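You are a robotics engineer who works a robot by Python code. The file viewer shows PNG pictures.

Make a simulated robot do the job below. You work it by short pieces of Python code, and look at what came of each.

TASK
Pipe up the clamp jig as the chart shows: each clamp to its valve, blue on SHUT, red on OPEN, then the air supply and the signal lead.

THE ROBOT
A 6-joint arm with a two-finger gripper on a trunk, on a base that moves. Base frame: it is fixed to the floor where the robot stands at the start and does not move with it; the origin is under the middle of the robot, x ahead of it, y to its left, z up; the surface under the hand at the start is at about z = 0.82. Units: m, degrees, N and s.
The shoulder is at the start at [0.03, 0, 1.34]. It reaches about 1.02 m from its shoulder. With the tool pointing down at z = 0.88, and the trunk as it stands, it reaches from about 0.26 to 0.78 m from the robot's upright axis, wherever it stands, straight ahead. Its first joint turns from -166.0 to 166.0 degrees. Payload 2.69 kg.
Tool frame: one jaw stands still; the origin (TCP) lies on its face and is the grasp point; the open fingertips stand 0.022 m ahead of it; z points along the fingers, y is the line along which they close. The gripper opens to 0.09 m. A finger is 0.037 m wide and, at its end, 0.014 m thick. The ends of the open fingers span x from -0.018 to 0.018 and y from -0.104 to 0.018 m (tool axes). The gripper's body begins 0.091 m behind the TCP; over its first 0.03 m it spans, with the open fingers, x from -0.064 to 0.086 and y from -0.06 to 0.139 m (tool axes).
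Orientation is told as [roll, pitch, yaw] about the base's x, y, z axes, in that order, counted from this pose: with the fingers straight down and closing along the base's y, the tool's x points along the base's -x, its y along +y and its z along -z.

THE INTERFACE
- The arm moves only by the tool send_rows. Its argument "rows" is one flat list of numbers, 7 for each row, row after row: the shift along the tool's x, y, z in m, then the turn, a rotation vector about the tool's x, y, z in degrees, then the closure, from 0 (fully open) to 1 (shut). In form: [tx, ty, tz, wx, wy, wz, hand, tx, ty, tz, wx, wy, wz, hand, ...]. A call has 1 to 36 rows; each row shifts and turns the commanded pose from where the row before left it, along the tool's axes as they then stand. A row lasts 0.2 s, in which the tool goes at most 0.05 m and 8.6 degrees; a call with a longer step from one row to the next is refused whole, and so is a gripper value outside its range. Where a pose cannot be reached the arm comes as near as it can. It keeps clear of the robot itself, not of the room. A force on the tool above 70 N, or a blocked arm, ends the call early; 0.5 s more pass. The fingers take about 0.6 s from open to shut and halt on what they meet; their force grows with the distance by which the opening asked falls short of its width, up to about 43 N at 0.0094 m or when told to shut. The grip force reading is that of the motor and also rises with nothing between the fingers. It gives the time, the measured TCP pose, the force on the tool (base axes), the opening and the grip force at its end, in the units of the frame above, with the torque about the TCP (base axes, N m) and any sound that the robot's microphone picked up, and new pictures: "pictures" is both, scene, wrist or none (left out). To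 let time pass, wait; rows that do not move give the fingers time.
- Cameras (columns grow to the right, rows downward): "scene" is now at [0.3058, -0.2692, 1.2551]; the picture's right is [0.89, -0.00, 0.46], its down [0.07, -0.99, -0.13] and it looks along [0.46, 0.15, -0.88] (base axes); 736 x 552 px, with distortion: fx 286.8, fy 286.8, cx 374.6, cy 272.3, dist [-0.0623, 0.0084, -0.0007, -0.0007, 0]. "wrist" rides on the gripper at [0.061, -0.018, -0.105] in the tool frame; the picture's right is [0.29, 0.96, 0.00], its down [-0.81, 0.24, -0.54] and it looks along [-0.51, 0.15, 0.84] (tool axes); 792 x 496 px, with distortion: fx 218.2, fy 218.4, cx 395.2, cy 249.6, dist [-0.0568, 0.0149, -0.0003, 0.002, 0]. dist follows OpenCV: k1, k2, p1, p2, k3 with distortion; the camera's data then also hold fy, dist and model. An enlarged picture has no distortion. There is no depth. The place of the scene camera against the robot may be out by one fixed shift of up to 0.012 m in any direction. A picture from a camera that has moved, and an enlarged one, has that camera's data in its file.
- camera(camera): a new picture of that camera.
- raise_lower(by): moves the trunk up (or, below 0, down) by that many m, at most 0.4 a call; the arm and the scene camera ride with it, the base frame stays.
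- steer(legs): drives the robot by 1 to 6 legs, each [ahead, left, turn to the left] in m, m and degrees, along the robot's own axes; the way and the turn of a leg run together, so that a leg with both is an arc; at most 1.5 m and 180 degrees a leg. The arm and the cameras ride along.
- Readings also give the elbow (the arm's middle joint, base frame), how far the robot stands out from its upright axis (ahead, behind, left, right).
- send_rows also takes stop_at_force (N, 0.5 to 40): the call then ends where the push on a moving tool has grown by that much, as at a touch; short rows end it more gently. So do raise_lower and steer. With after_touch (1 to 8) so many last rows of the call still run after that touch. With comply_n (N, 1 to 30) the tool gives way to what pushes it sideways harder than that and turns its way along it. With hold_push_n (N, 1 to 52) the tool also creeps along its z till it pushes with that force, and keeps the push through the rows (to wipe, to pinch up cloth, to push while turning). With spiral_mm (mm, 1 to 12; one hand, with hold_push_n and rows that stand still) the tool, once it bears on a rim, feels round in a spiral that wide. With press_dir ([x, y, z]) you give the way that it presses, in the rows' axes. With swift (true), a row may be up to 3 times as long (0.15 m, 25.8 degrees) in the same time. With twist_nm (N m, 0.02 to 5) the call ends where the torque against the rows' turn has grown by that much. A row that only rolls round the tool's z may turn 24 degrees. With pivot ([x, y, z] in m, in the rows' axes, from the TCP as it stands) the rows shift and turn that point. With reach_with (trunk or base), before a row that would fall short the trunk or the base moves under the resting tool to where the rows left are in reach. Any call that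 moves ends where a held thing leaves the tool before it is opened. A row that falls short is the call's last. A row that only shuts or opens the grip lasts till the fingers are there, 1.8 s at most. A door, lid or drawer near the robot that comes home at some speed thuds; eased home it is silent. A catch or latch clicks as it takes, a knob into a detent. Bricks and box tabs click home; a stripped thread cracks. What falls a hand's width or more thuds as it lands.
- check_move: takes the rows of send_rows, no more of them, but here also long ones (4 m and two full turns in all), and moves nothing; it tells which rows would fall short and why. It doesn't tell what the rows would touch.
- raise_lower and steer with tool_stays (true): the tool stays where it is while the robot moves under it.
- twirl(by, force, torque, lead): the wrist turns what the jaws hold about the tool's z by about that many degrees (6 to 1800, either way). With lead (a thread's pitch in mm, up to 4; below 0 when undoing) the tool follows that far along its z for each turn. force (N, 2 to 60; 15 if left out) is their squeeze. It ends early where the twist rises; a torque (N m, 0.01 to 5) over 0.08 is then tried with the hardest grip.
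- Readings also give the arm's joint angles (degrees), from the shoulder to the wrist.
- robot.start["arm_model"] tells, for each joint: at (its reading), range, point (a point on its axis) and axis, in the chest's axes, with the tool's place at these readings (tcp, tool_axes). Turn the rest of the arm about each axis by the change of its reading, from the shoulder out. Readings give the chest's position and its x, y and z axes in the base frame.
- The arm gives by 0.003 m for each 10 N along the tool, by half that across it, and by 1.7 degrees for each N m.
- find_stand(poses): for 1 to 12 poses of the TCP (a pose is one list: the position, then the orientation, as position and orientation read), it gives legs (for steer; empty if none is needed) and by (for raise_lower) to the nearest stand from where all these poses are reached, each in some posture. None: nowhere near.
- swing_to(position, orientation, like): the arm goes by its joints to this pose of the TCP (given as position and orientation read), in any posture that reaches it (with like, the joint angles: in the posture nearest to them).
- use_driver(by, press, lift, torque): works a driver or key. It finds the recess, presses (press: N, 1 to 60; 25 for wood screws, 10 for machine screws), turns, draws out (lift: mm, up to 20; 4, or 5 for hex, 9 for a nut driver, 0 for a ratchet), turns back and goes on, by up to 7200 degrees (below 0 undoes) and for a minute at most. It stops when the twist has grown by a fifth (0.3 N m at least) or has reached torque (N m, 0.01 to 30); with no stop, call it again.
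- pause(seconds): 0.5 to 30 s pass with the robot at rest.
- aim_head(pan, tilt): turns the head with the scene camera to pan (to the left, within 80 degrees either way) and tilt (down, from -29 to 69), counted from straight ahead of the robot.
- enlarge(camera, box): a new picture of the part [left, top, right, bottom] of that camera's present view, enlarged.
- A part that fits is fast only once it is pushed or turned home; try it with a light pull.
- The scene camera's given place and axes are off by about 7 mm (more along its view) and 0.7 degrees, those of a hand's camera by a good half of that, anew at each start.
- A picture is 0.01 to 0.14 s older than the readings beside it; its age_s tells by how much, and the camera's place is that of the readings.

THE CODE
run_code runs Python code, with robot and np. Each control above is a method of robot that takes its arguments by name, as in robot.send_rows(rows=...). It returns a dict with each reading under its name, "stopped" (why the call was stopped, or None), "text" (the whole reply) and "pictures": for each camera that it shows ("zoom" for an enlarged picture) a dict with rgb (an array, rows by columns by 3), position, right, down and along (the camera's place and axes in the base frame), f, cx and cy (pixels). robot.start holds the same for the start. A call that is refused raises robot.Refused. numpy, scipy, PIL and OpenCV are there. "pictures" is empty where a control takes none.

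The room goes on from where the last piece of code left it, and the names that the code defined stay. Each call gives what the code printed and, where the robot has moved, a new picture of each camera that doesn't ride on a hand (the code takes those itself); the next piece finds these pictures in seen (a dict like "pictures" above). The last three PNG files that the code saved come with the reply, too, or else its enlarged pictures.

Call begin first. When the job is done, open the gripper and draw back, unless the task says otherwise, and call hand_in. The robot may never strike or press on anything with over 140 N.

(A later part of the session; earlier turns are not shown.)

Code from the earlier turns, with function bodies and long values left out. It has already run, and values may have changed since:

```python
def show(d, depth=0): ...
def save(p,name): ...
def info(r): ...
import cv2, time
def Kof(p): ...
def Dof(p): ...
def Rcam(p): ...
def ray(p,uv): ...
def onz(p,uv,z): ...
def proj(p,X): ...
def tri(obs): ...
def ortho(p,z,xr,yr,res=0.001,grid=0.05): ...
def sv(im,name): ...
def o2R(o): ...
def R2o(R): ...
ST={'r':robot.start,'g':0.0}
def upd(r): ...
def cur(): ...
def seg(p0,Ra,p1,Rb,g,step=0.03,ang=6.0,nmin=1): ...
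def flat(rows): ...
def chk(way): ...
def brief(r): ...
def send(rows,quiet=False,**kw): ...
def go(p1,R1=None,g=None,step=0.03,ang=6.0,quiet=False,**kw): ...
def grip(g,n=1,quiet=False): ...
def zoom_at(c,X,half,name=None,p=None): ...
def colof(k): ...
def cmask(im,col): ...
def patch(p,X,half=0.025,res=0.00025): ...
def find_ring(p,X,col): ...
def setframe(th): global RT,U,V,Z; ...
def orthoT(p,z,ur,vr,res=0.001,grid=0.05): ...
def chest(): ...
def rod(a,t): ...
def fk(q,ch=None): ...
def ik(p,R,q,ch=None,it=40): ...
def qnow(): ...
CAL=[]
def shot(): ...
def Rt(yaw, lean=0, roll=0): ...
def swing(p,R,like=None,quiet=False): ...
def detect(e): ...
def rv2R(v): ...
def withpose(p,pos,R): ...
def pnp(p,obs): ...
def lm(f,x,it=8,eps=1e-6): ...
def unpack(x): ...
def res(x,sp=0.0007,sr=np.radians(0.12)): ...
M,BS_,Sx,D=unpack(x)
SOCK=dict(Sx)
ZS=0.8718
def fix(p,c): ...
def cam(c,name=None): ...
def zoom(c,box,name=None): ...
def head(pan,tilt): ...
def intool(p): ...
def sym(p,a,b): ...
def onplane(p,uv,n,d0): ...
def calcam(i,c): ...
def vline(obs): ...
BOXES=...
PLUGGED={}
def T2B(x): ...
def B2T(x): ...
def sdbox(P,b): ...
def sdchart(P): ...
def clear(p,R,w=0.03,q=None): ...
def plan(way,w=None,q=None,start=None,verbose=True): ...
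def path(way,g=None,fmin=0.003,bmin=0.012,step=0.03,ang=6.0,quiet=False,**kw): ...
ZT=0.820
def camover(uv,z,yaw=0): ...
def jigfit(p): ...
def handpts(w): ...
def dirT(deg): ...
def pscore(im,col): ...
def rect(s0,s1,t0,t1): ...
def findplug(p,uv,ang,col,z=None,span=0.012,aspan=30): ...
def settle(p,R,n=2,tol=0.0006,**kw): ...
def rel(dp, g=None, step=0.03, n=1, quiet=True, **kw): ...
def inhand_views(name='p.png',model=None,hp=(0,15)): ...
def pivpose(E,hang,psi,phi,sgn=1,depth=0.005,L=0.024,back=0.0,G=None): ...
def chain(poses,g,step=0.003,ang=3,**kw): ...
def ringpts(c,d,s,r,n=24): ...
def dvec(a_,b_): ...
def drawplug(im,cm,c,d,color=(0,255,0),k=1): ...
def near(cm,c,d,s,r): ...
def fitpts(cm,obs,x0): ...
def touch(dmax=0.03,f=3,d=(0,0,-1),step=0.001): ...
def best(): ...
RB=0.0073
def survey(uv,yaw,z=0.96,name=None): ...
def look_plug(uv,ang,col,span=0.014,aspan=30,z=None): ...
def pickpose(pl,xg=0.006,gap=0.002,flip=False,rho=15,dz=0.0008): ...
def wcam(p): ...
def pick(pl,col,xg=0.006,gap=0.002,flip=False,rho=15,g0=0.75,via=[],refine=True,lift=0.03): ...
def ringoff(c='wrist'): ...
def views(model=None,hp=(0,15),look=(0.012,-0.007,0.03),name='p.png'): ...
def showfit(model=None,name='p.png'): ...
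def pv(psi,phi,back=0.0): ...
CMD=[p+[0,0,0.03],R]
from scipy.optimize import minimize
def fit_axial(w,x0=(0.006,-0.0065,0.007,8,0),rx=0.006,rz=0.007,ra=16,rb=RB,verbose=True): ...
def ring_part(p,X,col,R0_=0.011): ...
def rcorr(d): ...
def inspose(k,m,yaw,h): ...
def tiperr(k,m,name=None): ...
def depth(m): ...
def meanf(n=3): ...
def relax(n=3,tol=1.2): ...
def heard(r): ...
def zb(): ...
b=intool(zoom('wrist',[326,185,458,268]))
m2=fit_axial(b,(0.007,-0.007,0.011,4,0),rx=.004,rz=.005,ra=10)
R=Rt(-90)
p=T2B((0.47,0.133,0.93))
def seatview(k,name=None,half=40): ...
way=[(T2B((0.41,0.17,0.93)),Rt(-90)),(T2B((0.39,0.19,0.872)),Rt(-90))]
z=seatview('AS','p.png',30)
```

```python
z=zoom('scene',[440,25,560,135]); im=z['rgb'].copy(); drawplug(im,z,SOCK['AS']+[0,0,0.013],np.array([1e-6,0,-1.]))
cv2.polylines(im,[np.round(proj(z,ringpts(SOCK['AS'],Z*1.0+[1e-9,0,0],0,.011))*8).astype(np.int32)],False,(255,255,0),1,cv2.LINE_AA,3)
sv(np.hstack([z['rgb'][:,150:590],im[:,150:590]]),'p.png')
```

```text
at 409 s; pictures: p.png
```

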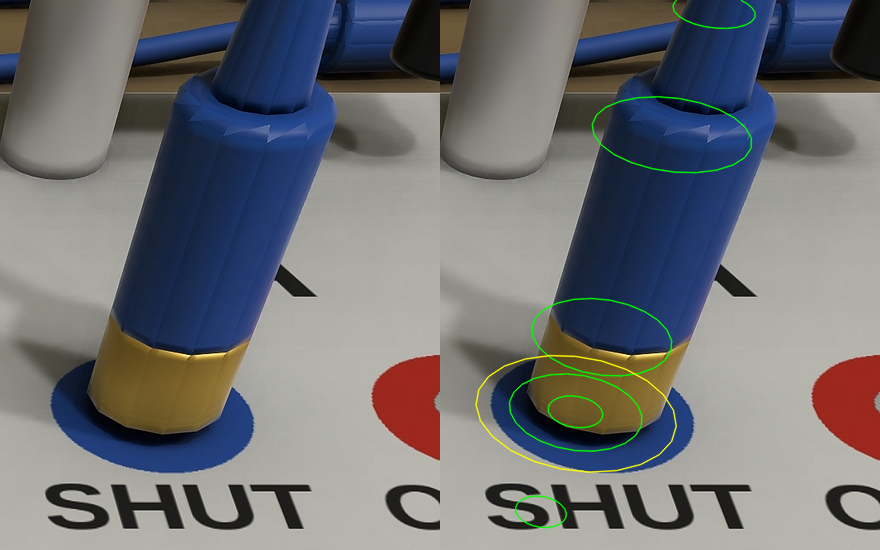

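```python
head(0,0)
del PLUGGED['AS']
R=Rt(-90); mm=(np.array([0.003,-0.0093,0.0]),np.array([0,0,1.]))
p=SOCK['AS']+[0,0,0.0275]-R@mm[0]
path([(T2B((0.42,0.17,0.98)),R),(T2B((0.60,0.14,1.03)),R),(p+[0,0,0.10],R),(p+[0,0,0.035],R)],g=0.72,step=0.015)
w=wcam(cam('wrist','w1.png')); f=ring_part(wcam(zoom('wrist',[326,150,458,233])),SOCK['AS'],'b'); print(f)
o=f[0] if f else np.zeros(3)
e=p+o-cur()[0]; rel([e[0],e[1],0]); r=rel([0,0,e[2]],step=0.003,stop_at_force=4,quiet=False)
zoom('wrist',[326,185,458,268],'z1.png');
```

```text
plan: fingers {'barA': 0.025, 'Ab': 0.041} body {'barA': 0.078, 'knob': 0.106} lim 5 q5 6 jump 3 err 0.0000 [-17  44   0  96   0  40 107]
clock: 417.6 | position: [0.727, -0.0292, 0.9342] | orientation: [-0.3, -0.1, -102.6] | force: [-0.6, 0.7, 0.4] | wrist_torque: [0.01, 0.0, 0.01] | width: 0.0254 | gripper_force: 0.0 | joint angles: [-17.8, 43.9, 0.0, 96.1, -0.1, 40.1, 108.1] | joints allow a turn about the tool's z of: [60.0, -280.0]
(array([ 0.0007, -0.0007,  0.    ]), np.float64(0.011097577931298272), 50)
clock: 421.0 | position: [0.7259, -0.0318, 0.8987] | orientation: [-0.3, -0.1, -102.6] | force: [0.0, -0.6, -0.6] | wrist_torque: [0.02, -0.03, 0.01] | width: 0.0254 | gripper_force: 0.0 | joint angles: [-17.6, 47.2, 0.0, 96.2, -0.1, 36.7, 107.8] | joints allow a turn about the tool's z of: [60.0, -280.0]
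at 421 s; pictures: scene, w1.png, z1.png
```

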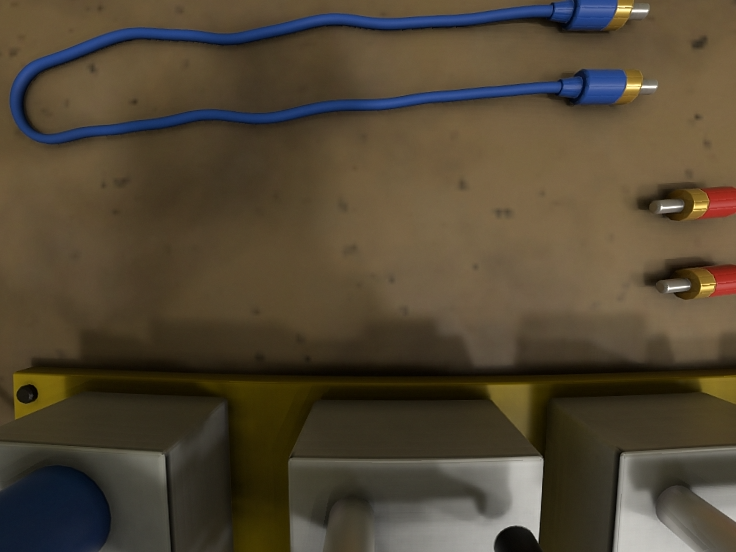

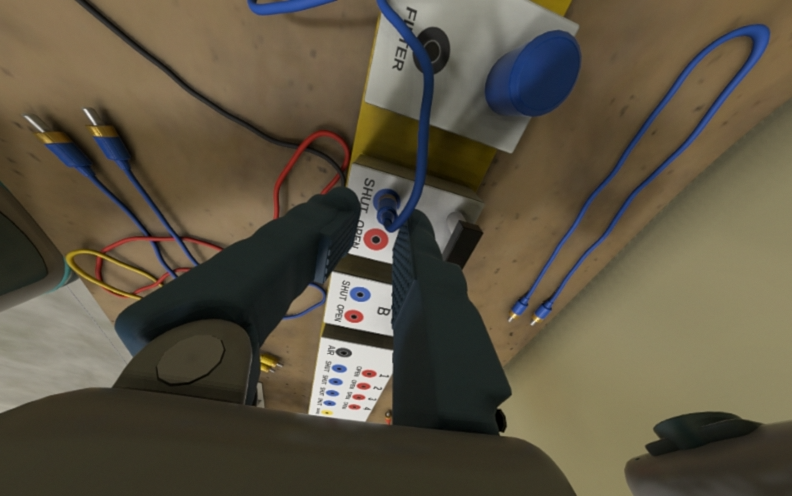

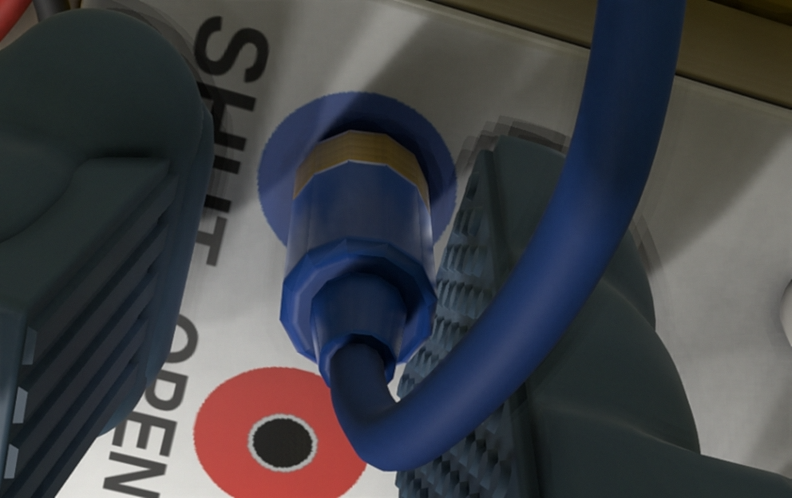

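```python
_,R=cur(); rel(-R[:,1]*0.003+[0,0,0.001],n=2)
grip(0.88,2,quiet=True); print(relax()); grip(1.0,2,quiet=True); print(relax(),ST['r']['width'])
def zj():
    return round((fk(qnow())[0][2]-ZS)*1e3,1)
log=[]
def step(dz):
    r=rel([0,0,dz],step=0.0005); h=heard(r); f=meanf(2); h+=heard(ST['r'])
    w=intool(zoom('wrist',[326,185,458,268])); ww=wcam(w); g=ring_part(ww,SOCK['AS'],'b')
    log.append(w['rgb'][40:260,280:480]); print(zb(),zj(),f,h); return f
step(0)
for i in range(12):
    if step(-0.0015)[2]>20: break
n1=len(log)-1
for i in range(14):
    if step(0.0015)[2]<-2.0: break
sv(np.hstack([log[0],log[n1],log[-2],log[-1]]),'p.png')
```

```text
[0.16 0.67 0.88]
[1.5  0.31 1.  ] 0.0127
28.7 29.5 [1.41 0.41 0.86] []
28.7 29.2 [0.11 0.56 3.62] []
28.6 28.0 [-1.28 -1.61  8.28] []
27.1 27.5 [-1.91 -1.87  9.33] []
26.6 26.6 [-2.24 -1.68 10.5 ] []
26.6 28.1 [-3.35  0.52 15.32] []
26.6 28.1 [-3.86  0.45 17.45] []
26.6 27.8 [-4.25  0.71 22.2 ] []
26.6 28.1 [-3.96  0.78 17.25] []
26.6 27.5 [-3.7  -1.34 15.62] []
26.6 27.0 [-2.88 -1.95 12.4 ] []
26.6 26.5 [-1.63  0.4   8.01] []
26.6 27.0 [-0.4   0.49  6.03] []
26.6 26.9 [0.04 0.72 3.68] []
26.6 27.2 [ 0.14 -0.46  0.06] []
26.8 27.9 [ 0.01 -0.67 -5.58] []
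at 447 s; pictures: scene, p.png
```

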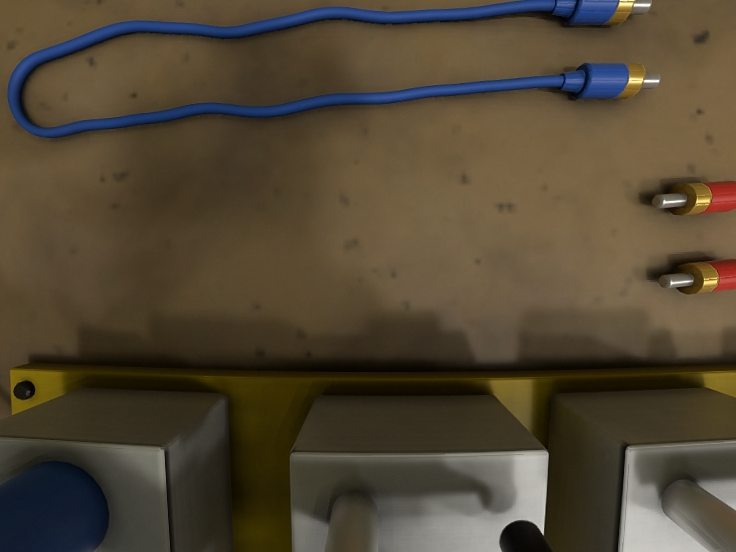

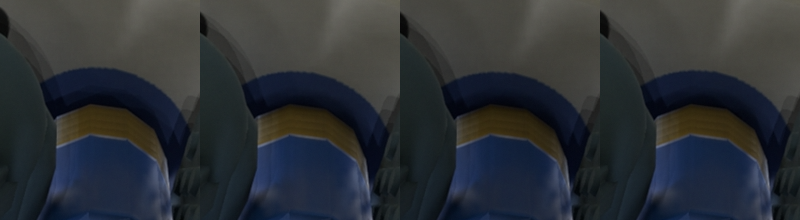

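```python
rel([0,0,-0.008],step=0.001); print(meanf(),zb()); rel([0,0,0.005],step=0.001); print(meanf(),zb())
grip(0.75,2,quiet=True); _,R=cur(); rel(R[:,1]*0.003,n=1); rel([0,0,0.09],step=0.012)
PLUGGED['AS']=1
R=Rt(-90)
path([(T2B((0.60,0.14,1.02)),R),(T2B((0.43,0.16,0.97)),R),(T2B((0.41,0.16,0.875)),R)],quiet=True)
head(0,-29)
def seatview(k,name=None,half=65):
    S=cam('scene'); z=zoom_at('scene',SOCK[k]+[0,0,0.012],half,None,S); im=z['rgb'].copy()
    f=ring_part(z,SOCK[k],colof(k)); o=f[0] if f else np.zeros(3); print(k,'ring off',o)
    for s,r in((0,.011),(0,RB),(.008,RB)):
        cv2.polylines(im,[np.round(proj(z,ringpts(SOCK[k]+o,Z*1.0+[1e-9,0,0],s,r))*8).astype(np.int32)],False,(0,255,0),1,cv2.LINE_AA,3)
    if name: sv(np.hstack([z['rgb'][:,150:590],im[:,150:590]]),name)
    return z
z=seatview('AS','p.png')
```

```text
[-4.63  0.05  8.99] 27.2
[-2.05 -2.74  0.2 ] 27.3
AS ring off [-0.0001 -0.0005  0.    ]
at 461 s; pictures: scene, p.png
```

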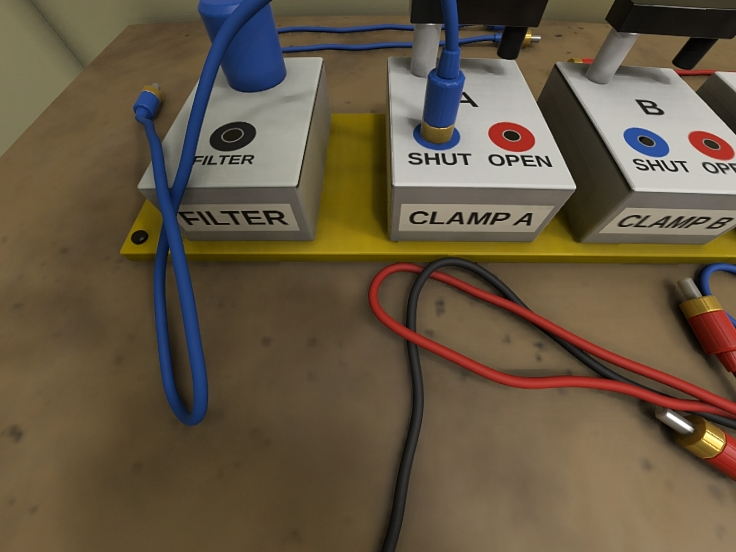

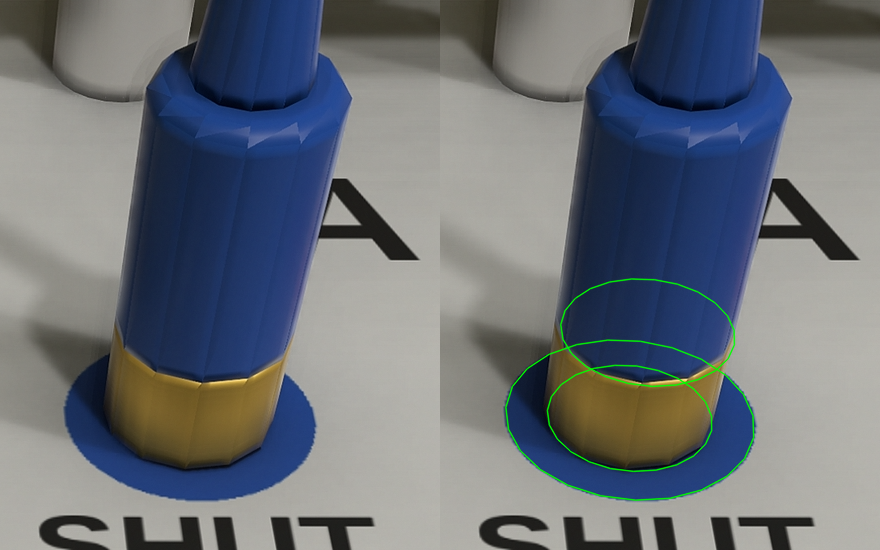

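```python
head(0,0)
path([(T2B((0.43,0.17,1.0)),Rt(-90)),(T2B((0.55,0.25,1.10)),Rt(-45)),(T2B((0.72,0.37,1.10)),Rt(0))],quiet=True)
S=cam('scene')
wt=withpose(CAL[2]['w'],*M['w'])
for uv in [(100,330),(125,368),(135,300)]: print('lobe at 36 mm',[onplane(wt,uv,(1,0,0),x) for x in (0.012,0.02)])
for uv in [(122,318)]: print('lobe at 20 mm',[onplane(wt,uv,(1,0,0),x) for x in (0.012,0.02)])
print('hinge',[onplane(wt,(190,357),(1,0,0),x) for x in (0.02,0.026)])
```

```text
lobe at 36 mm [array([ 0.012 , -0.0662, -0.0804]), array([ 0.02  , -0.0589, -0.0845])]
lobe at 36 mm [array([ 0.012 , -0.0564, -0.0863]), array([ 0.02  , -0.0507, -0.0895])]
lobe at 36 mm [array([ 0.012 , -0.0673, -0.0727]), array([ 0.02  , -0.0599, -0.0781])]
lobe at 20 mm [array([ 0.012 , -0.0655, -0.0774]), array([ 0.02  , -0.0583, -0.0819])]
hinge [array([ 0.02  , -0.0438, -0.0865]), array([ 0.026 , -0.0405, -0.0893])]
at 467 s; pictures: scene
```

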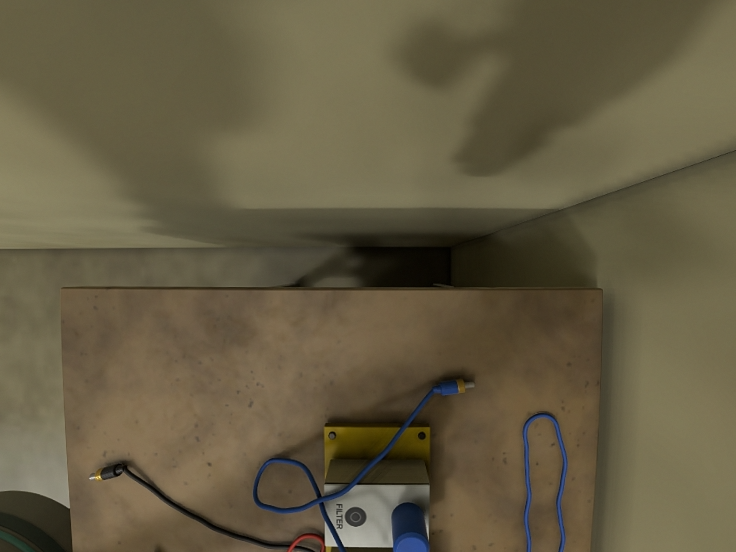

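```python
print('floor corner',B2T(onz(S,(451,247),0)),'table corner',B2T(onz(S,(602,289),ZT)),B2T(onz(S,(62,289),ZT)))
def handpts(w):
    F=[];B=[]
    for x in(-.012,0,.012):
        for z in np.arange(.016,-.035,-.01): F.append((x,.007,z,.0068))
        for z in np.arange(-.04,-.1,-.012): F.append((x*.9,.012+(-.04-z)*.2,z,.012))
        a=np.array([-(w+.009),.0055-max(0,w-.03)*.3]);b=np.array([-.047,-.078])
        for t in np.linspace(0,1,10): c=a+(b-a)*t;F.append((x*.85*(1-.5*t),c[0],c[1],.009+.009*t**.6))
    for z in(-.116,-.14,-.17):
        for a in np.arange(0,360,30): B.append((.039*np.cos(np.radians(a)),.037*np.sin(np.radians(a)),z,.026))
    B+=[(.062,-.018,-.116,.026),(.062,-.018,-.14,.026),(0,.07,-.16,.035),(0,0,-.2,.05)]
    pa,ti=np.radians(ST['r']['head pan, tilt']); dv=np.array([np.sin(pa)*np.cos(ti),-np.sin(ti),np.cos(pa)*np.cos(ti)])
    for l,r in((.085,.028),(.06,.03),(.03,.033),(0,.038)): B.append(tuple(np.array([0,.113,-.157])+l*dv)+(r,))
    return np.array(F),np.array(B)
w=intool(cam('wrist')); im=w['rgb'].copy()
for s in handpts(ST['r']['width'])[0]:
    if s[0]<=0: continue
    v=s[:3]-w['position']; d=v/np.linalg.norm(v); cv2.polylines(im,[np.round(proj(w,ringpts(s[:3],d,0,s[3]))).astype(np.int32)],False,(0,255,0),1)
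sv(im[150:450,80:560],'p.png')
TIN=np.vstack([rect(-12.5,4.5,-7,7),rect(-20,-13.5,-2.5,2.5)])
TOUT=np.vstack([rect(-12.5,4.5,8,10.5),rect(-12.5,4.5,-10.5,-8),rect(5.5,9,-7.5,7.5),rect(-18,-14,6,8),rect(-18,-14,-8,-6)])
```

```text
floor corner [1.0273 0.5846 0.    ] table corner [1.0014 0.4635 0.82  ] [0.328  0.4632 0.82  ]
at 467 s; pictures: p.png
```

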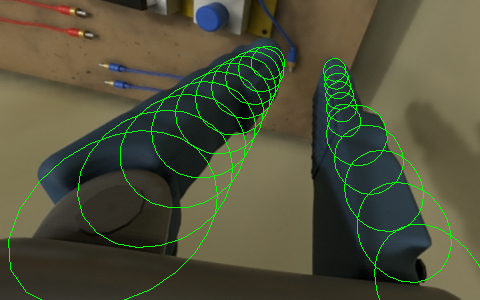

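```python
BOXES['wall']=(1.022,2,-3,3,0,3); BOXES['lwall']=(-2,2,.575,2,0,3)
uv=B2T(onz(S,(452,387),ZT+RB))[:2]; print(uv)
path([camover((0.79,0.31),1.0,20)],quiet=True)
pl=look_plug(uv,5,'b'); print(pl['uv'],pl['ang'],pl['score']); sv(pl['im'],'p.png')
p,R=pickpose(pl)
for mid in (90,-90):
    print(mid); plan([(cur()[0]+[0,-0.05,0.03],Rt(mid)),(p+[0,0,0.1],R),(p,R)],w=0.0225)
```

```text
[0.8153 0.3506]
[0.816  0.3503] 6.887952530723741 0.9688332080841064
90
plan: fingers {'table': 0.0, 'plate': 0.024} body {'knob': 0.024, 'FILb': 0.052} lim 3 q5 64 jump 7 err 0.0078 [ -35   92    0   11  -13   85 -150]
-90
plan: fingers {'table': 0.0, 'plate': 0.024} body {'knob': 0.024, 'wall': 0.029} lim -40 q5 63 jump 24 err 0.0049 [-35  85   0  25 -13  77 212]
at 469 s; pictures: scene, p.png
```

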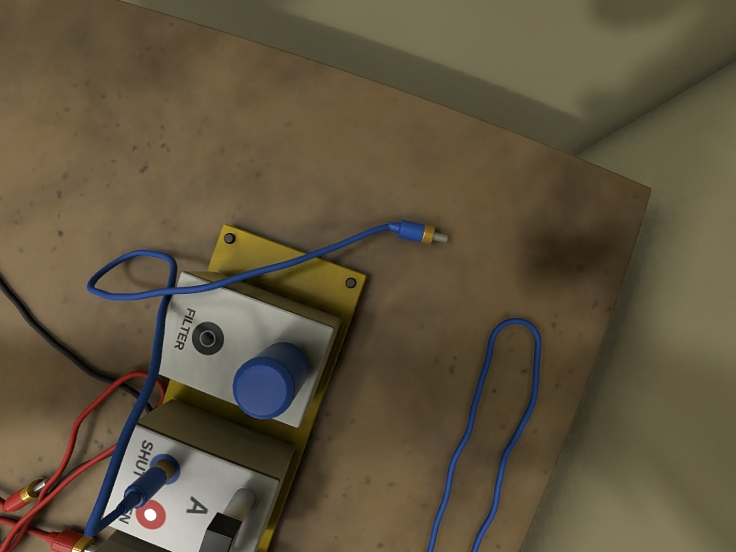

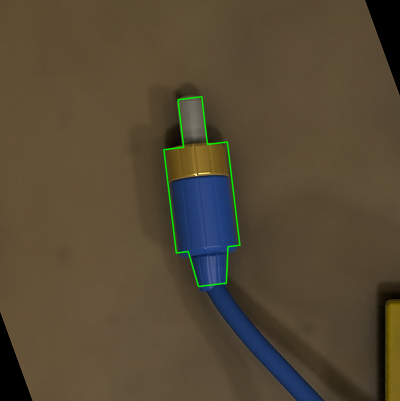

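```python
path([(T2B((0.66,0.12,1.12)),Rt(60))],quiet=True)
r=upd(robot.steer(legs=[[0,0.12,0]])); print(B2T(list(r['robot x, y, heading'][:2])+[0]),r['robot x, y, heading'],r['stopped'])
path([camover((0.80,0.33),1.02,120)],quiet=True)
pl=look_plug(pl['uv'],5,'b'); print(pl['uv'],pl['ang'],pl['score'])
pick(pl,'b',xg=0.007)
```

```text
[0.1288 0.0724 0.    ] [0.1416, 0.0423, -12.5] None
plan: fingers {'wall': 0.059, 'lwall': 0.141} body {'wall': 0.048, 'lwall': 0.122} lim 15 q5 57 jump 16 err 0.0300 [-23  75   0  17   0  87 -97]
Traceback (most recent call last):
  File "code71", line 4, in <module>
    path([camover((0.80,0.33),1.02,120)],quiet=True)
    ~~~~^^^^^^^^^^^^^^^^^^^^^^^^^^^^^^^^^^^^^^^^^^^^
  File "code26", line 61, in path
    raise RuntimeError('path refused by my check')
RuntimeError: path refused by my check
at 473 s; pictures: scene
```

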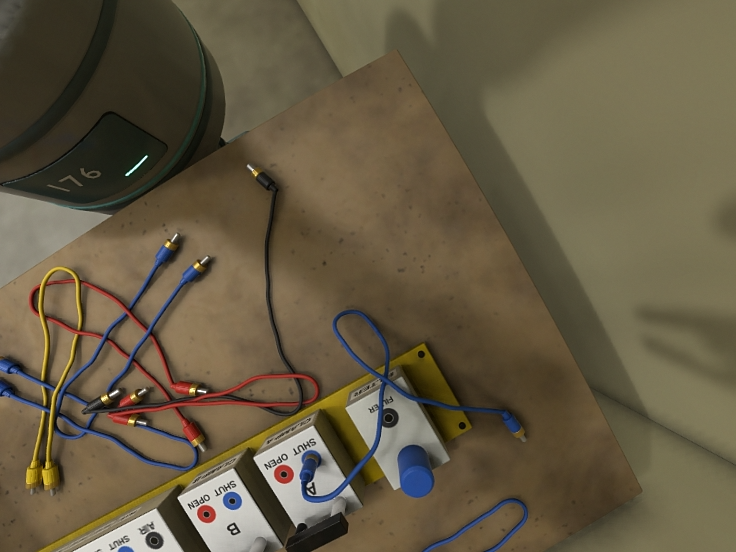

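```python
pick(pl,'b',xg=0.007,via=[(T2B((0.74,0.30,1.05)),Rt(130))])
```

```text
plan: fingers {'table': 0.028, 'plate': 0.034} body {'knob': 0.043, 'FILb': 0.077} lim 20 q5 56 jump 5 err 0.0001 [ -27   68    0   57  -16   61 -151]
clock: 479.3 | position: [0.8642, 0.1568, 0.8695] | orientation: [15.2, -0.1, 174.1] | force: [-0.5, 0.4, 0.0] | wrist_torque: [0.01, 0.04, 0.04] | width: 0.0228 | gripper_force: 0.1 | joint angles: [-27.3, 67.6, 0.0, 57.7, -16.3, 61.0, -150.6] | joints allow a turn about the tool's z of: [320.0, -20.0]
wrist re-find [-3.1 -0.2] 0.1 0.84
clock: 483.8 | position: [0.8616, 0.1569, 0.8433] | orientation: [15.2, -0.1, 174.1] | force: [0.0, -0.6, -0.5] | wrist_torque: [0.05, 0.02, -0.02] | width: 0.0228 | gripper_force: 0.1 | joint angles: [-27.4, 70.1, 0.0, 56.9, -16.5, 59.4, -150.1] | joints allow a turn about the tool's z of: [320.0, -20.0] | stopped in row 8: the force on the tool changed by as much as was asked; the commanded pose now lies on the row's line, as far along as the tool got
touch height over the bench 0.0016
width 0.0103 0.0103 39.1
at 487 s; pictures: scene, p.png
```

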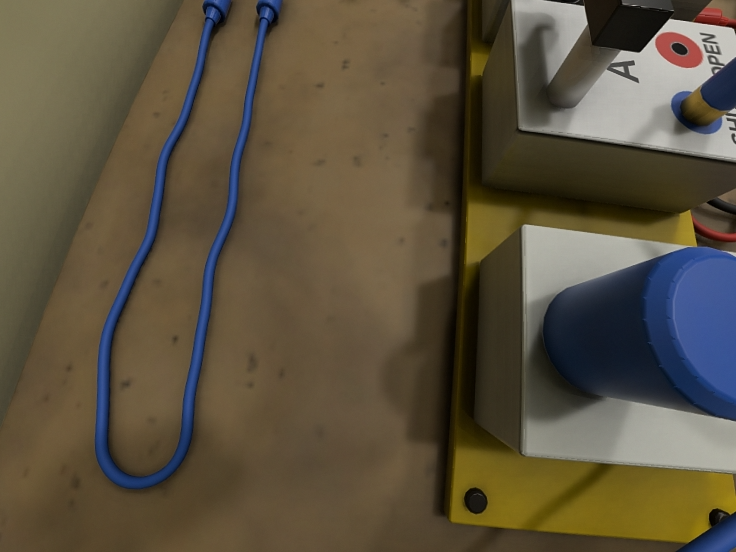

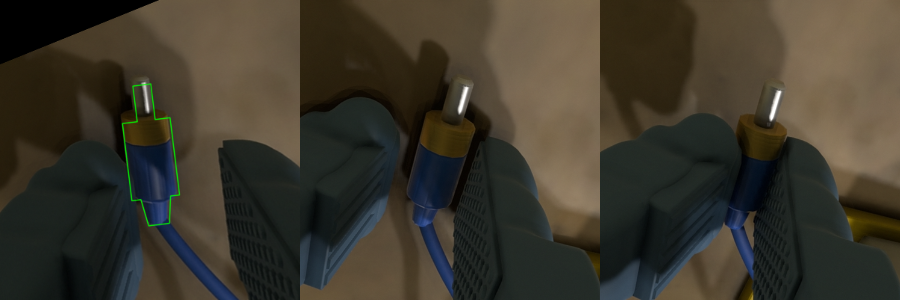

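```python
path([(cur()[0]+[0,0,0.10],Rt(187)),(T2B((0.72,0.33,1.0)),Rt(130)),(T2B((0.665,0.25,0.95)),Rt(90))],step=0.015,ang=5,quiet=True)
cam('wrist','w1.png');
```

```text
at 493 s; pictures: scene, w1.png
```

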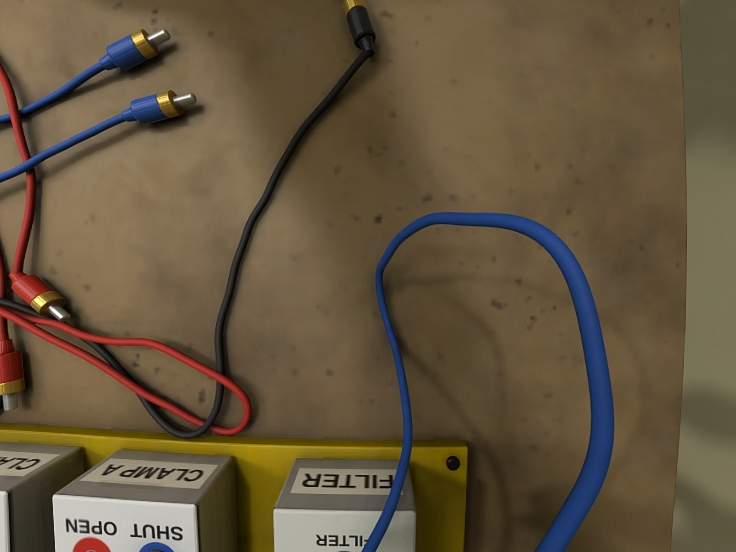

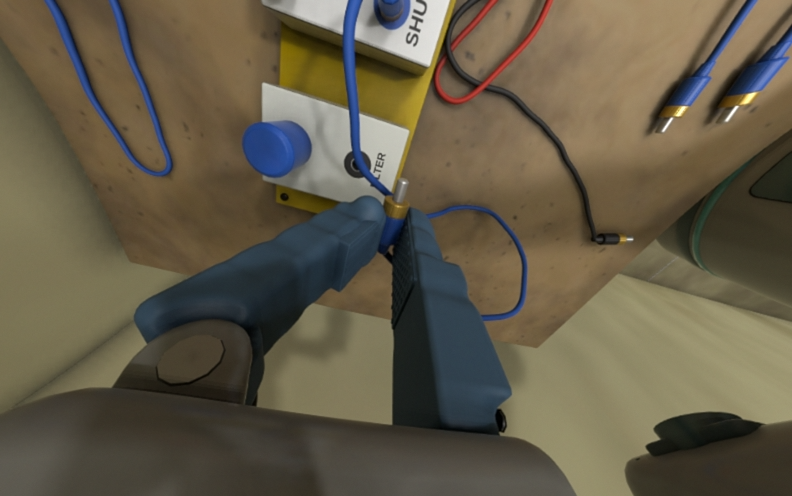

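```python
def wz(box=(326,175,458,258)): return intool(zoom('wrist',box))
def crop(w,m=None):
    im=w['rgb'].copy()
    if m is not None: drawplug(im,w,*m)
    return cv2.resize(im[:,200:600],(280,349),interpolation=cv2.INTER_AREA)
IMS=[]
def flush():
    if IMS: sv(np.hstack(IMS),'p.png'); IMS.clear()
def seatpose(E,yaw,h=0.0,xg=0.008,inside=0.0038,roll=-6):
    R=Rt(yaw,0,roll); yh=Rt(yaw)[:,1]
    return T2B((E[0],E[1],ZS+RB+h))-inside*yh-R@np.array([xg,-0.007,0.0145]),R
def seat(E,yaw,via=[],**kw):
    p,R=seatpose(E,yaw,0.008,**kw)
    path(via+[(p+[0,0,0.04],R),(p+[0,0,0.006],R)],step=0.015,ang=5,fmin=0.002)
    e=p-cur()[0]; rel([e[0]*.7,e[1]*.7,e[2]],n=2)
    r=rel([0,0,-0.014],step=0.0008,stop_at_force=3); z0=cur()[0][2]; dz=z0-(p[2]-0.008)
    print('seat: contact %.1f mm off the expected height'%(dz*1e3), 'side err',np.round((cur()[0]-p)@RT*1e3,1)[:2])
    if not r['stopped'] or abs(dz)>0.003: IMS.append(crop(wz())); flush(); raise RuntimeError('seat contact off')
    grip(0.91,1,quiet=True)
    rel([0,0,-0.003],n=2); rel([0,0,-0.004],g=0.84,n=2)
    r=rel([0,0,-0.006],step=0.001,stop_at_force=4); sink=z0-cur()[0][2]
    grip(0.89,2,quiet=True); print('sank %.1f'%(sink*1e3),'width',ST['r']['width'],ST['r']['gripper_force'],ST['r']['mean force'])
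    rel([0,0,0.025],step=0.005)
    w=wz((326,165,458,248)); m=fit_axial(w,(0.008,-0.0066,0.005,96,0),rx=.005,rz=.005,ra=14); IMS.append(crop(w,m))
    return m
m=seat((0.6725,-0.13),90,via=[(T2B((0.62,0.10,1.0)),Rt(90))]); flush()
```

```text
plan: fingers {'Vb': 0.014, 'plate': 0.053} body {'table': 0.119, 'barB': 0.123} lim 28 q5 25 jump 2 err 0.0000 [  22   41    0  109    6   25 -118]
clock: 500.6 | position: [0.6225, -0.2675, 0.9067] | orientation: [-5.8, 0.2, 77.1] | force: [-0.7, -1.1, -0.2] | wrist_torque: [0.02, 0.02, -0.01] | width: 0.0103 | gripper_force: 37.3 | joint angles: [22.2, 40.9, 0.0, 109.2, 4.9, 24.3, -116.2] | joints allow a turn about the tool's z of: [290.0, -50.0]
clock: 503.9 | position: [0.6249, -0.2662, 0.8935] | orientation: [-5.8, 0.2, 77.1] | force: [-0.1, 0.7, 0.6] | wrist_torque: [-0.01, -0.03, 0.01] | width: 0.0103 | gripper_force: 38.3 | joint angles: [22.0, 42.5, 0.0, 108.9, 5.2, 22.9, -116.2] | joints allow a turn about the tool's z of: [290.0, -50.0] | stopped in row 10: the force on the tool changed by as much as was asked; the commanded pose now lies on the row's line, as far along as the tool got
seat: contact 0.7 mm off the expected height side err [ 0.3 -0.1]
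clock: 507.9 | position: [0.6253, -0.2658, 0.8846] | orientation: [-5.9, 0.1, 77.1] | force: [-1.0, -0.8, -0.2] | wrist_torque: [0.01, 0.0, 0.01] | width: 0.0143 | gripper_force: 1.4 | joint angles: [22.0, 43.5, 0.0, 108.7, 5.6, 22.1, -116.7] | joints allow a turn about the tool's z of: [290.0, -50.0] | stopped in row 6: the force on the tool changed by as much as was asked; the commanded pose now lies on the row's line, as far along as the tool got
sank 8.9 width 0.0137 13.8 [0.14, -0.24, 0.22]
in hand: middle [ 8.8 -6.7  7.7] a 98.0 b 0.1 tip [33.6 -6.6  4.3] score 0.70
at 510 s; pictures: scene, p.png
```

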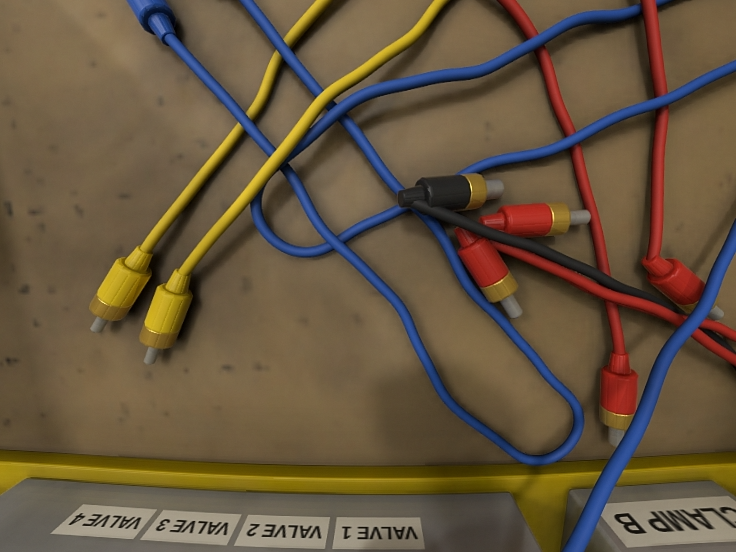

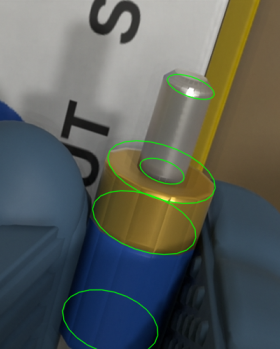

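```python
def pivot(E,hang,tip=(0.034,0.001),G=(0.005,0.0055),phi=30,via=[],psi_end=-2,phi_end=6,fmax=16):
    global CMD
    G3=np.array([G[0],-0.0067,G[1]]); v=np.array(tip)-G; L=np.linalg.norm(v)-0.003; a0=np.degrees(np.arctan2(v[0],v[1]))
    pv=lambda psi,ph,back=0.0: pivpose(E,hang,psi,ph,1,float(np.interp(psi,[0,45],[0.0035,0.0055])),L,back,G3)
    s0=a0-phi; p,R=pv(s0,phi,0.004)
    arc=[pv(s,phi) for s in np.linspace(s0,0,9)]+[pv(0,f) for f in np.linspace(phi,phi_end,4)[1:]]+[pv(psi_end,phi_end)]
    s=plan([(p+[0,0,0.03],R),(p,R)]+arc,w=0.014,start=(p+[0,0,0.031],R),q=plan(via+[(p+[0,0,0.03],R)],verbose=False)['q'])
    if s['f']<0.0 or s['b']<0.01 or s['lim']<2 or s['jump']>20 or s['chart']<0.02 or s['err']>0.001: raise RuntimeError('pivot refused by my check')
    path(via+[(p+[0,0,0.06],R),(p+[0,0,0.03],R)],step=0.015,ang=5,quiet=True)
    e=p+[0,0,0.03]-cur()[0]; rel(e*.7); print('pivot start err',np.round((cur()[0]-p-[0,0,0.03])@RT*1e3,1))
    CMD=[p+[0,0,0.03],R]
    r=chain([(p,R)],ST['g'],stop_at_force=4,quiet=True)
    if r['stopped']: raise RuntimeError('met something going down')
    r=chain(arc[:5],ST['g'],stop_at_force=fmax,quiet=True); print('force',r['force'],r['width'],r['gripper_force']); IMS.append(crop(wz()))
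    if r['stopped']: flush(); raise RuntimeError('arc stopped')
    r=chain(arc[5:],ST['g'],stop_at_force=fmax,quiet=True); print('force',r['force'],r['width'],r['gripper_force'])
    if r['stopped']: IMS.append(crop(wz())); flush(); raise RuntimeError('arc stopped')
    rel(-0.005*dirT(hang),step=0.003); rel([0,0,0.025],step=0.008)
    w=wz((326,185,458,268)); m=fit_axial(w,(0.004,-0.0066,0.008,8,0),rx=.007,rz=.006,ra=16,rb=0.0074); IMS.append(crop(w,m)); print(ST['r']['width'],ST['r']['gripper_force'])
    return m
m=pivot((0.7825,-0.13),180,via=[(T2B((0.70,-0.13,0.97)),Rt(45)),(T2B((0.80,-0.13,0.96)),Rt(0,20))]); flush()
```

```text
plan: fingers {'Vb': 0.004, 'plate': 0.032} body {'barB': 0.003, 'Bb': 0.046} lim 44 q5 10 jump 34 err 0.0001 [ 18  53   0  84   3  38 -20]
Traceback (most recent call last):
  File "code75", line 22, in <module>
    m=pivot((0.7825,-0.13),180,via=[(T2B((0.70,-0.13,0.97)),Rt(45)),(T2B((0.80,-0.13,0.96)),Rt(0,20))]); flush()
  File "code75", line 9, in pivot
    if s['f']<0.0 or s['b']<0.01 or s['lim']<2 or s['jump']>20 or s['chart']<0.02 or s['err']>0.001: raise RuntimeError('pivot refused by my check')
                                                                                                     ^^^^^^^^^^^^^^^^^^^^^^^^^^^^^^^^^^^^^^^^^^^^^^^
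RuntimeError: pivot refused by my check
at 510 s; pictures: none, as the robot has not moved
```

```python
def pivplan(E,hang,phi,tip=(0.034,0.001),G=(0.005,0.0055),via=[]):
    G3=np.array([G[0],-0.0067,G[1]]); v=np.array(tip)-G; L=np.linalg.norm(v)-0.003; a0=np.degrees(np.arctan2(v[0],v[1]))
    pv=lambda psi,ph,back=0.0: pivpose(E,hang,psi,ph,1,float(np.interp(psi,[0,45],[0.0035,0.0055])),L,back,G3)
    s0=a0-phi; p,R=pv(s0,phi,0.004)
    arc=[pv(s,phi) for s in np.linspace(s0,0,5)]+[pv(0,f) for f in np.linspace(phi,6,4)[1:]]
    return plan([(p+[0,0,0.03],R),(p,R)]+arc,w=0.014,start=(p+[0,0,0.031],R),q=plan(via+[(p+[0,0,0.03],R)],verbose=False)['q'])
via=[(T2B((0.70,-0.18,0.97)),Rt(45))]
for v,phi in((-0.22,30),(-0.22,24),(-0.28,28)): pivplan((0.7825,v),180,phi,via=via)
```

```text
plan: fingers {'Vb': 0.004, 'plate': 0.032} body {'Vb': 0.046, 'barB': 0.052} lim 52 q5 16 jump 20 err 0.0001 [ 26  57   0  75   4  43 -28]
plan: fingers {'Vb': 0.004, 'plate': 0.029} body {'Vb': 0.046, 'barB': 0.052} lim 56 q5 20 jump 10 err 0.0001 [ 26  57   0  75   4  43 -28]
plan: fingers {'Vb': 0.004, 'barC': 0.02} body {'Vb': 0.046, 'barC': 0.049} lim 57 q5 22 jump 12 err 0.0001 [ 30  61   0  67   4  47 -33]
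at 510 s; pictures: none, as the robot has not moved
```

```python
m=pivot((0.7825,-0.24),180,phi=26,via=via); flush()
```

```text
plan: fingers {'Vb': 0.004, 'plate': 0.03} body {'Vb': 0.046, 'barB': 0.071} lim 57 q5 19 jump 12 err 0.0001 [ 27  58   0  73   4  44 -30]
pivot start err [0.7 0.4 2. ]
force [7.4, -1.2, 0.4] 0.0137 15.2
force [6.1, -0.3, 1.5] 0.0137 15.1
in hand: middle [ 2.2 -5.9 15.5] a 14.3 b -0.3 tip [ 8.4 -6.  39.7] score 0.74
0.0137 14.3
at 529 s; pictures: scene, p.png
```

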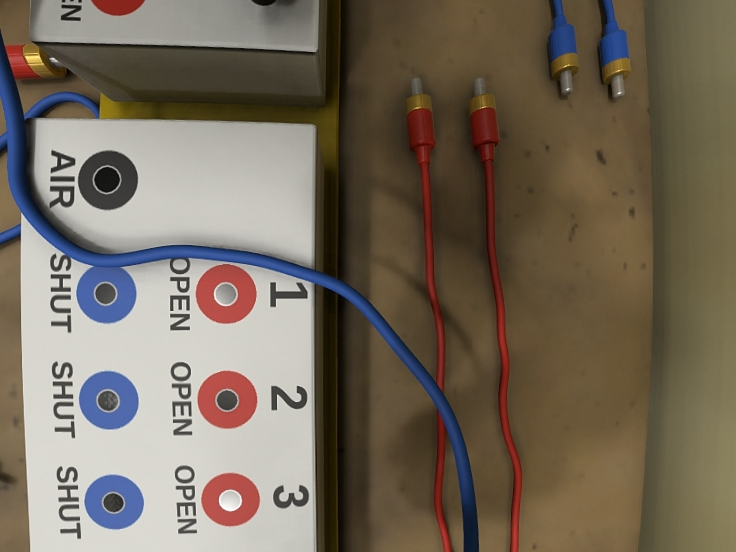

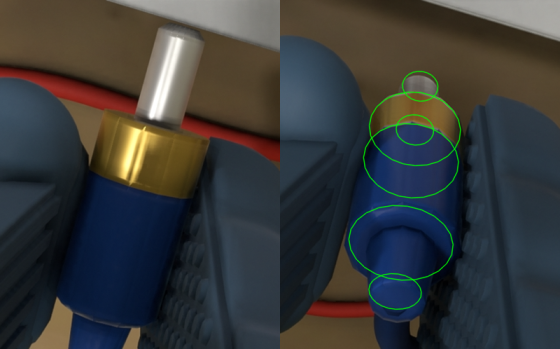

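```python
def oncyl(p,uv,c,r):
    d=ray(p,uv);o=p['position']-c;A=d[0]**2+d[1]**2;B=2*(o[0]*d[0]+o[1]*d[1]);C=o[0]**2+o[1]**2-r*r
    t=(-B-np.sqrt(B*B-4*A*C))/(2*A); return o+t*d
c=SOCK['AS']+[-0.0001,-0.0005,0]
for nm,uv,r in(('foot',(338,468),.0075),('collar top',(353,383),.0075),('chamfer',(398,148),.0075),('relief base',(410,108),.005)): print(nm,oncyl(z,uv,c,r))
for a_,b_ in(((256,425),(426,425)),((296,90),(501,100))):
    X=c+[0,0,0.0 if a_[1]>300 else 0.025]; dist=(X-z['position'])@z['along']; print('width',np.hypot(a_[0]-b_[0],a_[1]-b_[1])/z['f']*dist)
grip(0.93,2)
R=Rt(0)@rcorr(dvec(np.radians(10),0)); p=T2B((0.728,-0.225,ZS+0.010))-R@np.array([0.008,-0.0065,0.040])
path([(cur()[0]+[0,0,0.01],R),(p,R)],step=0.01,quiet=True)
t=touch(0.025,f=2.5,step=0.0008); _,R=cur(); print('TCP over box',t[2]-ZS)
rel([0,0,0.012],step=0.004)
w=wz((326,185,458,268)); sv(w['rgb'][:,200:600],'p.png')
print('tip z in tool', ((t[2]-ZS)+R[2,0]*0.008+R[2,1]*-0.0065)/-R[2,2])
```

```text
foot [-0.0071  0.0025  0.0004]
collar top [-0.007   0.0028  0.0083]
chamfer [-0.0068  0.0031  0.0264]
relief base [-0.0047  0.0018  0.0278]
width 0.015135945452665328
width 0.015251123903313027
clock: 529.5 | position: [0.7233, -0.4012, 0.9267] | orientation: [0.0, -6.2, -12.6] | force: [-0.1, -0.5, -0.4] | mean force: [-0.18, 0.18, -0.24] | wrist_torque: [0.01, -0.01, -0.01] | width: 0.0134 | gripper_force: 26.1 | joint angles: [26.8, 55.6, 0.0, 72.5, 4.0, 46.2, -29.4] | joints allow a turn about the tool's z of: [200.0, -140.0]
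clock: 537.2 | position: [0.6648, -0.3744, 0.9044] | orientation: [0.0, -10.1, -12.9] | force: [-0.7, 1.0, 0.8] | wrist_torque: [0.02, 0.05, -0.05] | width: 0.0134 | gripper_force: 26.4 | joint angles: [29.0, 48.8, 0.0, 92.0, 9.6, 30.4, -36.6] | joints allow a turn about the tool's z of: [210.0, -130.0] | stopped in row 24: the force on the tool changed by as much as was asked; the commanded pose now lies on the row's line, as far along as the tool got
TCP over box 0.03259999999999996
tip z in tool 0.03168813146146884
at 538 s; pictures: scene, p.png
```

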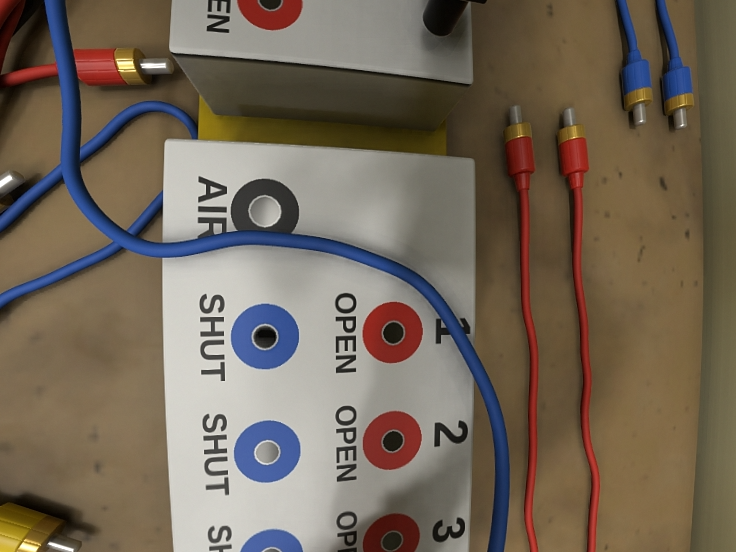

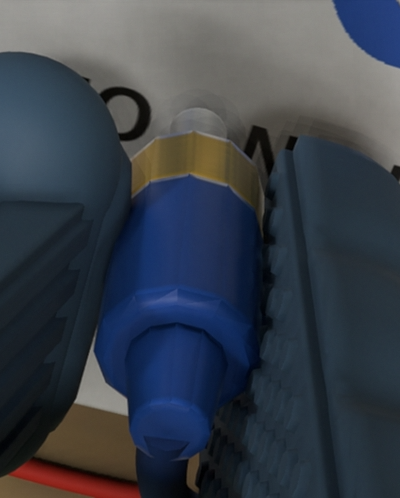

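```python
def drawplug(im,cm,c,d,color=(0,255,0),k=1):
    for s,r in((-.0145,.005),(-.013,.0075),(.005,.0075),(.013,.0075),(.025,.003)):
        cv2.polylines(im,[np.round(k*proj(cm,ringpts(c,d,s,r))*8).astype(np.int32)],False,color,1,cv2.LINE_AA,3)
def fit2(w,tip0=(0.008,-0.0066,0.032),a0=8,rx=0.008,rz=0.0,ra=18,rb=0.0075,verbose=True):
    # parameters: the pin's tip (x,y,z) and the two angles; rz=0 holds the tip's z
    im=np.log(w['rgb'].astype(np.float32)+20); Gs={}
    for sg in(3.0,1.3):
        b=cv2.GaussianBlur(im,(0,0),sg); Gs[sg]=(cv2.Sobel(b,cv2.CV_32F,1,0)/8*sg,cv2.Sobel(b,cv2.CV_32F,0,1)/8*sg)
    o=np.array(w['position']);Rc=Rcam(w);K=Kof(w); th=np.radians(np.arange(-55,56,10))
    def pj(P):
        c=(P-o)@Rc; return np.stack([K[0,0]*c[...,0]/c[...,2]+K[0,2],K[1,1]*c[...,1]/c[...,2]+K[1,2]],-1)
    def score(X,sg):
        X=np.atleast_2d(X);a=np.radians(X[:,3]);b=np.radians(X[:,4]);d=np.stack([np.sin(a)*np.cos(b),np.sin(b),np.cos(a)*np.cos(b)],1);c=X[:,:3]-.025*d
        v=o-c;n=v-d*(v*d).sum(1)[:,None];n/=np.linalg.norm(n,axis=1)[:,None];m=np.cross(d,n)
        P=[];T=[];Wt=[]
        for s,r,wt in((.013,rb,1),(.005,rb,1.5),(-.013,rb,.6),(-.0145,.005,.9 if a0<50 else 0.01)):
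            for t in th: P.append(c+s*d+r*(np.cos(t)*n+np.sin(t)*m));T.append(-np.sin(t)*n+np.cos(t)*m);Wt.append(wt)
        for s in np.arange(-.011,.0121,.002):
            for sd in(1,-1): P.append(c+s*d+sd*rb*m);T.append(d);Wt.append(.5)
        P=np.stack(P,1);T=np.stack(T,1);u=pj(P);t=pj(P+1e-4*T)-u;t/=np.linalg.norm(t,axis=-1,keepdims=True)
        uu=u.astype(np.float32);gx=cv2.remap(Gs[sg][0],uu[...,0],uu[...,1],cv2.INTER_LINEAR);gy=cv2.remap(Gs[sg][1],uu[...,0],uu[...,1],cv2.INTER_LINEAR)
        g=np.linalg.norm(gx*t[...,1:]-gy*t[...,:1],axis=-1)
        return (np.tanh(g/0.12)*Wt).sum(1)/np.sum(Wt)-0.002*(X[:,4]/1.5)**2-0.004*((c[:,1]+0.0066)/0.0005)**2
    g=np.array(np.meshgrid(tip0[0]+np.arange(-rx,rx+1e-6,.0004),[tip0[1]],tip0[2]+np.arange(-rz,rz+1e-6,.001),a0+np.arange(-ra,ra+.1,1.0 if rz==0 else 2),[0],indexing='ij')).reshape(5,-1).T
    sc=np.concatenate([score(g[i:i+20000],3.0) for i in range(0,len(g),20000)]); best=None; S_=np.array([.0003,.0003,.001 if rz else 0,1.0,1.0])
    for i in np.argsort(-sc)[[0,3,10]]:
        x=g[i]
        for sg in(3.0,1.3):
            s=minimize(lambda y:-score(x+y*S_,sg)[0],np.zeros(5),method='Nelder-Mead',options=dict(initial_simplex=np.vstack([np.zeros(5),np.eye(5)]),xatol=.05,fatol=2e-4,maxfev=160)); x=x+s.x*S_
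        if best is None or s.fun<best[0]: best=(s.fun,x)
    x=best[1];d=dvec(*np.radians(x[3:]));c=x[:3]-.025*d
    if verbose: print('in hand: middle',np.round(c*1e3,1),'a %.1f b %.1f'%tuple(x[3:]),'tip',np.round(x[:3]*1e3,1),'score %.2f'%-best[0])
    return c,d
m=fit2(w,(0.008,-0.0066,0.0317)); mf=fit2(w,(0.008,-0.0066,0.034),rz=0.007)
sv(np.hstack([(lambda im,mm:(drawplug(im,w,*mm),im[:,200:600])[1])(w['rgb'].copy(),mm) for mm in (m,mf)]),'p.png')
```

```text
in hand: middle [ 5.5 -6.3  7.2] a 11.5 b 1.1 tip [10.5 -5.8 31.7] score 0.77
in hand: middle [ 6.7 -6.4  4.4] a 9.9 b 0.7 tip [11.  -6.1 29. ] score 0.76
at 538 s; pictures: p.png
```

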